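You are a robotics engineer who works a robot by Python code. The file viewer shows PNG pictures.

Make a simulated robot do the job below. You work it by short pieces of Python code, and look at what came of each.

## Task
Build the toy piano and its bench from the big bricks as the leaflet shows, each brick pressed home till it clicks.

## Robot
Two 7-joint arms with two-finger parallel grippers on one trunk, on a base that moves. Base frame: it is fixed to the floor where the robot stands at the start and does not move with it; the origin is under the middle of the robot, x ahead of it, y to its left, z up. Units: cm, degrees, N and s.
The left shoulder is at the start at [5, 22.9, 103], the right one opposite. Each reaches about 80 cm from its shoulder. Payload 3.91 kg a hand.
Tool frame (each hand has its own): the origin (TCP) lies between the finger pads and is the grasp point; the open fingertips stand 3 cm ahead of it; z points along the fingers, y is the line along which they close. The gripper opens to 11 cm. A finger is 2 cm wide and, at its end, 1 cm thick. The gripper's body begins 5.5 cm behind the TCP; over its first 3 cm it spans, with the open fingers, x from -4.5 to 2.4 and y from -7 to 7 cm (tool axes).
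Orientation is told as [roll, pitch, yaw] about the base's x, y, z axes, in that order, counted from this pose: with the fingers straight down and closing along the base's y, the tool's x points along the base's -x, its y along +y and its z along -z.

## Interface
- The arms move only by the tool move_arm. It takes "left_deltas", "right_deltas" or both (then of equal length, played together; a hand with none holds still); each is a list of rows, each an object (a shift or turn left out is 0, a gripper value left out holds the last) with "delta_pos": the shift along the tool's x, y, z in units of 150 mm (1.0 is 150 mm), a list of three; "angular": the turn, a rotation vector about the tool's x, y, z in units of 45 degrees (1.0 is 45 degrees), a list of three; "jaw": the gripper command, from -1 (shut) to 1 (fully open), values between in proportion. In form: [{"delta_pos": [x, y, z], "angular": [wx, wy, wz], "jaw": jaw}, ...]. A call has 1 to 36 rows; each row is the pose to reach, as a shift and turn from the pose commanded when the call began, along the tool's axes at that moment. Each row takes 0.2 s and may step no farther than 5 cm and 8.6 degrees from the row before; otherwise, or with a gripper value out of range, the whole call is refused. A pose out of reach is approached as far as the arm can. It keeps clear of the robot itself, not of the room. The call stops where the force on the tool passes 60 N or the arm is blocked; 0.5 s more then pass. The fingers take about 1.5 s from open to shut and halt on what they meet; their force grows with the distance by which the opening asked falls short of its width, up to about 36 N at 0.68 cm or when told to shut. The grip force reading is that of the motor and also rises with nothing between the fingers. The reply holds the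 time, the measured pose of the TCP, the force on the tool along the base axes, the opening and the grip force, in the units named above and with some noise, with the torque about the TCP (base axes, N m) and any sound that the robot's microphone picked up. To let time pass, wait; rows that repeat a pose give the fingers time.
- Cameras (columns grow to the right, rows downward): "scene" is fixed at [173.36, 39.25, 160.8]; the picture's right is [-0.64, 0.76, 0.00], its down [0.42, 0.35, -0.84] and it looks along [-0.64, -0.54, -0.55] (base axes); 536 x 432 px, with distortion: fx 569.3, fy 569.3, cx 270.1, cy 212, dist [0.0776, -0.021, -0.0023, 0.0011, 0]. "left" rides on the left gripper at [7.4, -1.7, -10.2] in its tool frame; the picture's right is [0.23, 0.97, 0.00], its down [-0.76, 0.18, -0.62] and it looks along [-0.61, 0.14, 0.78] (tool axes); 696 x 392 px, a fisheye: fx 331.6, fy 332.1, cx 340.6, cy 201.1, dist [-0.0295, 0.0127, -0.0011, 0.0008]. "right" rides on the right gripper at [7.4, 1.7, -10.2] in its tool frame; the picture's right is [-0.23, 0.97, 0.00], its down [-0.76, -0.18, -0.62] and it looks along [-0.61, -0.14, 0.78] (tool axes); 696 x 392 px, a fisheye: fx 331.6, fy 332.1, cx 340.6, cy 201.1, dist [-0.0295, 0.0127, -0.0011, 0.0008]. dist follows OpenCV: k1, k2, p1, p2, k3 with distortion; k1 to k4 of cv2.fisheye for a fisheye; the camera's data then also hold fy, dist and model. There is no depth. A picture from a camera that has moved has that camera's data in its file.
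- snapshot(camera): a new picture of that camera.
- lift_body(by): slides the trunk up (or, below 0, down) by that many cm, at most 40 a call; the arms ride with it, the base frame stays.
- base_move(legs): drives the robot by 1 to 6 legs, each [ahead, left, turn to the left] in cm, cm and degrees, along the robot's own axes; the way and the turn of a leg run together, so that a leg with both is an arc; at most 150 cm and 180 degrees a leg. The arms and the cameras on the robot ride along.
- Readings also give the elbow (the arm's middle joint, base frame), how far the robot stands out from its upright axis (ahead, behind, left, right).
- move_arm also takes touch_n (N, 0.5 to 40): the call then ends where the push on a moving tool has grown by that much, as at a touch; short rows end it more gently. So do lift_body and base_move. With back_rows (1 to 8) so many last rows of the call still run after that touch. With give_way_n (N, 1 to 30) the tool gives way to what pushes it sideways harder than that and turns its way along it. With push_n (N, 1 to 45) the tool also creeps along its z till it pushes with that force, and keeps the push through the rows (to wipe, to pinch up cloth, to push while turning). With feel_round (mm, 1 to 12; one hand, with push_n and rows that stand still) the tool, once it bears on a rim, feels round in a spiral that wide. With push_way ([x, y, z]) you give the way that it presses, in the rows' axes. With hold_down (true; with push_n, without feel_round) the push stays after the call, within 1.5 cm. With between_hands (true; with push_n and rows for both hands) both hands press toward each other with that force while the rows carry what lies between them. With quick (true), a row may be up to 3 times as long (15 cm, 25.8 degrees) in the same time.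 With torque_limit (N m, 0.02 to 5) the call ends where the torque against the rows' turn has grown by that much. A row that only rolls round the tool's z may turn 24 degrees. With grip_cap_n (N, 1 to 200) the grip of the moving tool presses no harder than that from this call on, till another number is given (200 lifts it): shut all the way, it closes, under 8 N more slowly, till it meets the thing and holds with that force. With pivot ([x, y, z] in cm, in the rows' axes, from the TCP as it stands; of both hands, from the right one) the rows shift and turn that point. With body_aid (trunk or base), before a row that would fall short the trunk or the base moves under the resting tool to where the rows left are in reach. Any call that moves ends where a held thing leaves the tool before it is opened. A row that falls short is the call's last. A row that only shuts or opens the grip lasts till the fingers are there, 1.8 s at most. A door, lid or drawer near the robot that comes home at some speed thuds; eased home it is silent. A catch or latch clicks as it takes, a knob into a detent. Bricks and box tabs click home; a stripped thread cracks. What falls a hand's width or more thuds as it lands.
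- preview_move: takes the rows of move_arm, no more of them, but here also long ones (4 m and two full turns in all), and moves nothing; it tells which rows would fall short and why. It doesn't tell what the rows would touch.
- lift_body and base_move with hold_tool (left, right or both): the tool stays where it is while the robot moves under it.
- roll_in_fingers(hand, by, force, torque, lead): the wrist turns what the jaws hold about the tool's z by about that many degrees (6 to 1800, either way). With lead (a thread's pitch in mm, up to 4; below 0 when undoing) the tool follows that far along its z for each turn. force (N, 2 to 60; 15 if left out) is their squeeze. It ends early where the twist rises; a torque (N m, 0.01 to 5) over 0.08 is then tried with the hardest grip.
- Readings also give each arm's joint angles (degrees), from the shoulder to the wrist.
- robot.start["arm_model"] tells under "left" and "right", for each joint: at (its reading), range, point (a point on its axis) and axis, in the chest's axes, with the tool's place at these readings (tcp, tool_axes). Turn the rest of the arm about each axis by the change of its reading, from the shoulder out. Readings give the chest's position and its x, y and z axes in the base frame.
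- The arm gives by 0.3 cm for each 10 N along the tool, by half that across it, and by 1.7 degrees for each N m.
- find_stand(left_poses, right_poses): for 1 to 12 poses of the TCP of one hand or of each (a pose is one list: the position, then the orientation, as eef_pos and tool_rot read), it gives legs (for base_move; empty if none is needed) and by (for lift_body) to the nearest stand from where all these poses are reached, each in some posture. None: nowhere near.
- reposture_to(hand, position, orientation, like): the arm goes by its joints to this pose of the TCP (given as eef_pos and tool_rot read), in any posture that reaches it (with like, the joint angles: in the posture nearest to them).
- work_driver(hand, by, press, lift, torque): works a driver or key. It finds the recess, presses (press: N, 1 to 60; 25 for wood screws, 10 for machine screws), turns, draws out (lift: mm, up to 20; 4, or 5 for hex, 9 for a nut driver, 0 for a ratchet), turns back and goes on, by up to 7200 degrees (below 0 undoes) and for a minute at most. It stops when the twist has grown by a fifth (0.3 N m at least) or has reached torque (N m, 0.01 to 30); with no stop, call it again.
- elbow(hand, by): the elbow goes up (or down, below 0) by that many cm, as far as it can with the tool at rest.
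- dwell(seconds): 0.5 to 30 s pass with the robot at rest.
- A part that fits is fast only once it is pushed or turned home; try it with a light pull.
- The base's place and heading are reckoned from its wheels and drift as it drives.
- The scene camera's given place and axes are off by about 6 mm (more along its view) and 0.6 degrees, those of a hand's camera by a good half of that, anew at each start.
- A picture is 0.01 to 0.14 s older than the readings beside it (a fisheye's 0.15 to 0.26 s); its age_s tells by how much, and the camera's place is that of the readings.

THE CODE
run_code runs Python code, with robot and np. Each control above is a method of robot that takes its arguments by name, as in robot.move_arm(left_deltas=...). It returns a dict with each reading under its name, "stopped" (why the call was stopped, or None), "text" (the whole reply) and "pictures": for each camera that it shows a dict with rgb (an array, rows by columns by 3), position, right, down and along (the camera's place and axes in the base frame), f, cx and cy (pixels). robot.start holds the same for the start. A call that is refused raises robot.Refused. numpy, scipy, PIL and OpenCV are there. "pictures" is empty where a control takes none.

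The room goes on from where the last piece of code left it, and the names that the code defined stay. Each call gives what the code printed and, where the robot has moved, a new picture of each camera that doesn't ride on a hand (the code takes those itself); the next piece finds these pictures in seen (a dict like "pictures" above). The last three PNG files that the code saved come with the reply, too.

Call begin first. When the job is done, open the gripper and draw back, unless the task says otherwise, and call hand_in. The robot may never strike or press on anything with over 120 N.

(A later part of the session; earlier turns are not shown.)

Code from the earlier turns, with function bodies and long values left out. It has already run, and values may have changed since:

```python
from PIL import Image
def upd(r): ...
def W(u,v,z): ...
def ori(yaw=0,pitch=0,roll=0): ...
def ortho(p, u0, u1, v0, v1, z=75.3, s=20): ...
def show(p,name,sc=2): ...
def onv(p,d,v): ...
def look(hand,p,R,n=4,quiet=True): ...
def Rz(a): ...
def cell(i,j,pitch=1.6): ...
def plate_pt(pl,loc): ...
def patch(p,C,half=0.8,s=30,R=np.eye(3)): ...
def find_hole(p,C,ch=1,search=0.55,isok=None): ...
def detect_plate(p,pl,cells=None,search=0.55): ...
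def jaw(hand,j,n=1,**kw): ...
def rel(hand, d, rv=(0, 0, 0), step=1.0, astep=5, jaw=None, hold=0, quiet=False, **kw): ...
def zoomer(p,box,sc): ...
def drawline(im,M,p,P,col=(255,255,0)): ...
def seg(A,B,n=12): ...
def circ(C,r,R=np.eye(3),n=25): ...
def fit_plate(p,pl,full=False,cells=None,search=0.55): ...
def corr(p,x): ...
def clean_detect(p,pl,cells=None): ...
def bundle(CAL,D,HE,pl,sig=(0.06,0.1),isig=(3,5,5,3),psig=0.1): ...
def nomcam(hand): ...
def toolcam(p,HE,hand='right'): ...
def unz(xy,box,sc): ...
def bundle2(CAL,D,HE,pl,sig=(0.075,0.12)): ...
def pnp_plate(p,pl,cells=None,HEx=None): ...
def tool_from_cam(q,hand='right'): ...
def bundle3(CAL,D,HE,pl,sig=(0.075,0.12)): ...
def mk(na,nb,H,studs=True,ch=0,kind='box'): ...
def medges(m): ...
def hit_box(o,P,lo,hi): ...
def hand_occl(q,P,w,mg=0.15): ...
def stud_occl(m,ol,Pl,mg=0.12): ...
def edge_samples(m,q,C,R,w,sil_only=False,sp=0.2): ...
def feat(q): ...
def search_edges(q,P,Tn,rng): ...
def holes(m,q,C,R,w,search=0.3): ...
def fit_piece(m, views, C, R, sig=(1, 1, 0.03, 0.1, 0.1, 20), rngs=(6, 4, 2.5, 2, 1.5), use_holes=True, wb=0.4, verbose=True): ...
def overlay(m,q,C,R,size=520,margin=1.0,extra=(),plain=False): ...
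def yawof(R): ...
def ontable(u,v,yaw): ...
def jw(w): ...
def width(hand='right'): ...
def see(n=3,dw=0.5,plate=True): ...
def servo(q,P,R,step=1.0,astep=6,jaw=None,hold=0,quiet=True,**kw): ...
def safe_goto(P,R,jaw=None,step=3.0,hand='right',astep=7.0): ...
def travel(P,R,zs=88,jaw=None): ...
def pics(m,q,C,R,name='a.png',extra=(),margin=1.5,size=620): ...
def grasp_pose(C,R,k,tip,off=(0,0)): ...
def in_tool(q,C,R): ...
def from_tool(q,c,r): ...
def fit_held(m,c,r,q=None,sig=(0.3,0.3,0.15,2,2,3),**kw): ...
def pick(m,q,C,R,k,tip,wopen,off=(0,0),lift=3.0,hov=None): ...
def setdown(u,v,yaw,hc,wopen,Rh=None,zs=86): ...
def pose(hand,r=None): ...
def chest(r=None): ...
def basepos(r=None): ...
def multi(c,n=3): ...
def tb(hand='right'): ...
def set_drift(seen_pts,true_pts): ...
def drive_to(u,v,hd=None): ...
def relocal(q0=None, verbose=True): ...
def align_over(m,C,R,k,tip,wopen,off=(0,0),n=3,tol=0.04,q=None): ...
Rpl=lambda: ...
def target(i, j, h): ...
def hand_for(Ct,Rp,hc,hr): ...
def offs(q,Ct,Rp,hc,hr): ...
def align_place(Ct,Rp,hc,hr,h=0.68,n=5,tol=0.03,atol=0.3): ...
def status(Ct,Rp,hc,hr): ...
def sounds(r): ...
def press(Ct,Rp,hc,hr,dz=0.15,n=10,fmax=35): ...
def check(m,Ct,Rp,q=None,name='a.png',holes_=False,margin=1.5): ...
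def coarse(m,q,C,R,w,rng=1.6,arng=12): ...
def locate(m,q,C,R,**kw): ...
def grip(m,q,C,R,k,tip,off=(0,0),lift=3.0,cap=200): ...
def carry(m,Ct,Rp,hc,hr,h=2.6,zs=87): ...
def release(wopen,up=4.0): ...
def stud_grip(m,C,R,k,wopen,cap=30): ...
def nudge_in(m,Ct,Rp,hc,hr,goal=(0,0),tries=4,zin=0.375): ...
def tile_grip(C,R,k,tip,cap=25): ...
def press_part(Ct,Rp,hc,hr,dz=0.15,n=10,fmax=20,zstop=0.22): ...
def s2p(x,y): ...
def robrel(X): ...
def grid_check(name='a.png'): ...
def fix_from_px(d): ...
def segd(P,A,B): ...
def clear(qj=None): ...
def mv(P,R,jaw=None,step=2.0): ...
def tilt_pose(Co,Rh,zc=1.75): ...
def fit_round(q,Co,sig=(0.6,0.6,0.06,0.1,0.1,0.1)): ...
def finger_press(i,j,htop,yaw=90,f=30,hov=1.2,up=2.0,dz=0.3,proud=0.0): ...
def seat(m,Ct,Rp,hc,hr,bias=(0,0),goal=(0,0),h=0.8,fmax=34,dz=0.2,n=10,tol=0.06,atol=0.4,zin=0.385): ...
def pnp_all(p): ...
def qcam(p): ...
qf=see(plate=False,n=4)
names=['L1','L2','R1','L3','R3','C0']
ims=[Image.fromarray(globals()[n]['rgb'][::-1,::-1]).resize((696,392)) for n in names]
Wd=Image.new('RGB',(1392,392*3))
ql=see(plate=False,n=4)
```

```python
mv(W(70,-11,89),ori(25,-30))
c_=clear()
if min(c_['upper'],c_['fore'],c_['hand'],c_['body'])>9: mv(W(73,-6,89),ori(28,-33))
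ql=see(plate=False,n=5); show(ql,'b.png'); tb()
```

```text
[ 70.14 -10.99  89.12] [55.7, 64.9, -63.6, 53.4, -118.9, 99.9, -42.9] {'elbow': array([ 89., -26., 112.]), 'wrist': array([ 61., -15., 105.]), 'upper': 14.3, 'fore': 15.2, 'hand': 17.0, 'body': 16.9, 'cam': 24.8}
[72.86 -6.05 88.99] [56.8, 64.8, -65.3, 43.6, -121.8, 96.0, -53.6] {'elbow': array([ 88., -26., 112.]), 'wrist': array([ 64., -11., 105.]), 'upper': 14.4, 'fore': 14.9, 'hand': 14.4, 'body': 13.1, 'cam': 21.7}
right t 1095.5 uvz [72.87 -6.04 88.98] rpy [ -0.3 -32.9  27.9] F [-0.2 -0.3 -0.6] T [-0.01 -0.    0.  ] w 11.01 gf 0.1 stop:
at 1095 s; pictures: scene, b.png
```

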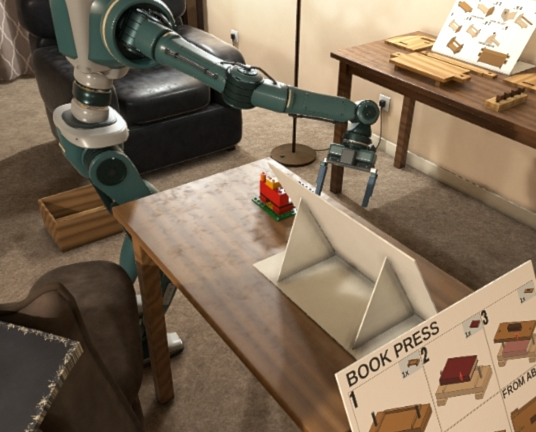

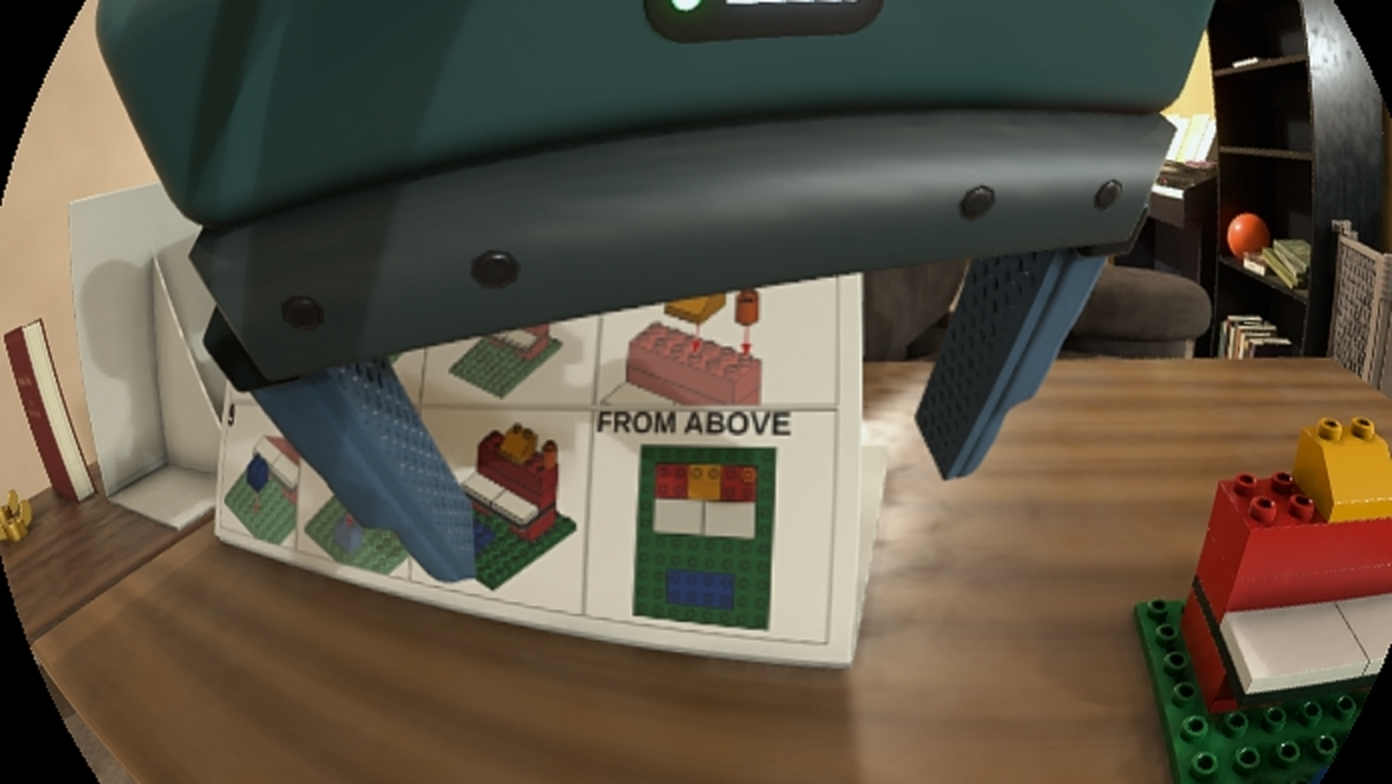

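```python
mv(W(70,-11,89),ori(25,-30))
mv(W(66,-20,93),ori(10,-20))
mv(W(68,-30,96),ori(20,-10))
mv(W(72,-38,93),ori(60,-15))
qs=see(plate=False,n=4); show(qs,'a.png')
mv(W(70,-44,108),ori(30,0))
upd(robot.dwell(seconds=2)); tb(); tb('left')
s=multi('scene',4)
Image.fromarray(s['rgb'][150:240,225:335]).resize((990,810),Image.LANCZOS).save('b.png')
```

```text
[ 70.03 -10.87  89.08] [56.1, 64.7, -63.6, 52.9, -118.8, 99.9, -43.1] {'elbow': array([ 88., -26., 112.]), 'wrist': array([ 61., -15., 106.]), 'upper': 14.4, 'fore': 15.3, 'hand': 17.2, 'body': 17.1, 'cam': 25.0}
[ 66.01 -20.16  92.76] [55.8, 66.3, -56.5, 69.0, -107.7, 106.2, -15.0] {'elbow': array([ 89., -26., 113.]), 'wrist': array([ 59., -21., 111.]), 'upper': 14.1, 'fore': 15.1, 'hand': 24.1, 'body': 23.2, 'cam': 32.1}
[ 68.32 -29.97  95.99] [50.0, 77.1, -52.7, 101.9, -99.2, 99.6, -2.4] {'elbow': array([ 94., -24., 115.]), 'wrist': array([ 65., -31., 115.]), 'upper': 12.7, 'fore': 13.7, 'hand': 28.3, 'body': 26.2, 'cam': 36.6}
[ 71.82 -37.98  92.76] [46.7, 73.8, -58.2, 120.7, -109.5, 101.3, -20.4] {'elbow': array([ 93., -24., 113.]), 'wrist': array([ 69., -42., 111.]), 'upper': 12.2, 'fore': 13.2, 'hand': 31.9, 'body': 31.7, 'cam': 41.4}
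[ 70.16 -43.97 108.13] [69.5, 71.5, -50.2, 124.2, -83.9, 110.3, 17.5] {'elbow': array([ 91., -25., 116.]), 'wrist': array([ 70., -44., 127.]), 'upper': 14.8, 'fore': 15.8, 'hand': 40.2, 'body': 37.8, 'cam': 48.7}
right t 1106.3 uvz [ 70.15 -43.93 108.09] rpy [ 0.1  0.1 30.1] F [ 0.5  0.1 -1.1] T [ 0.    0.   -0.03] w 11.01 gf 0.1 stop:  
left t 1106.3 uvz [  67.66 -102.02  119.91] rpy [ -0.2   0.  176.9] F [-0.   0.6  0.1] T [-0.02  0.03 -0.01] w 11.01 gf 0.0 stop:
at 1106 s; pictures: scene, a.png, b.png
```

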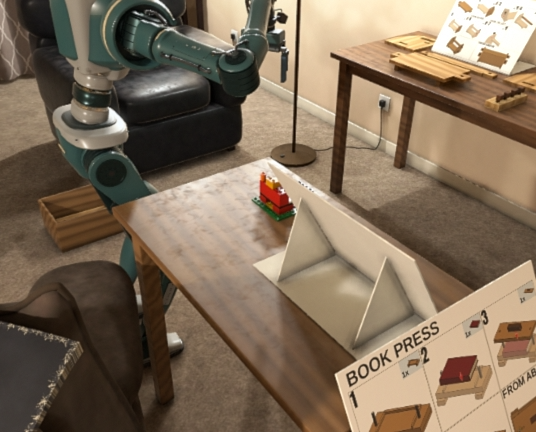

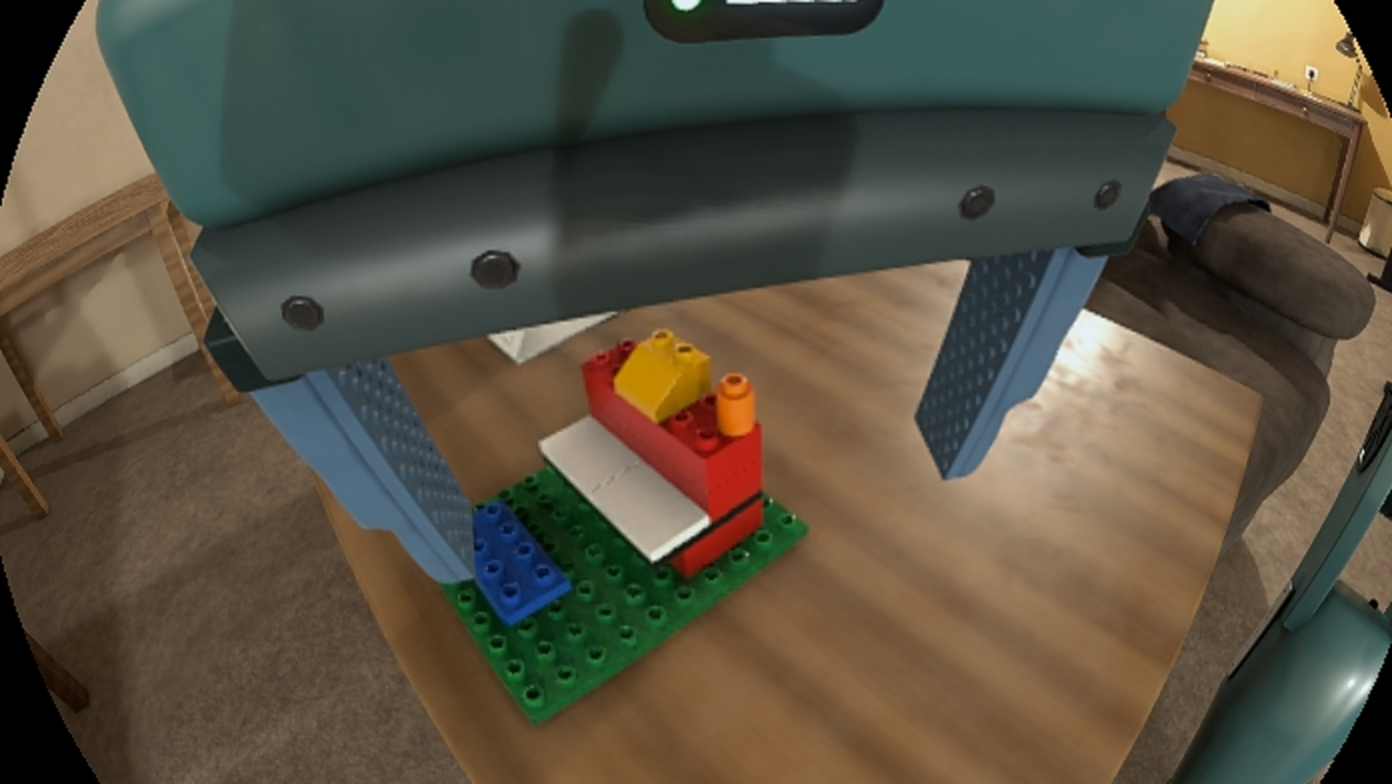

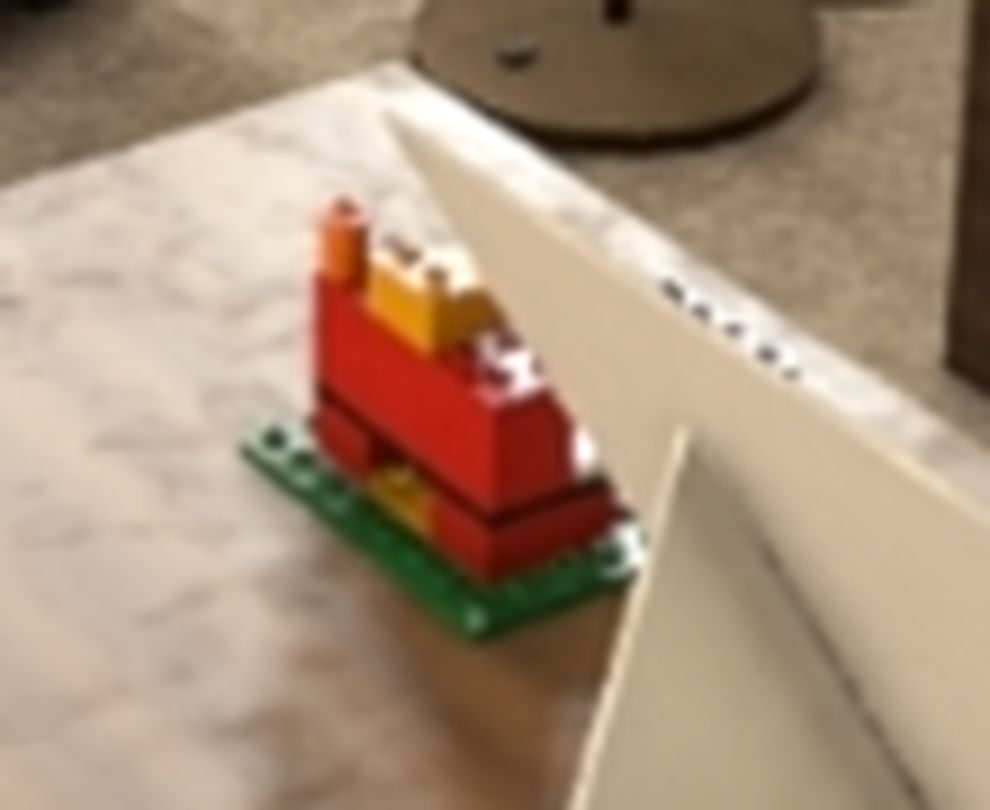

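Request:
hand_in()

```text
Handed in.
```

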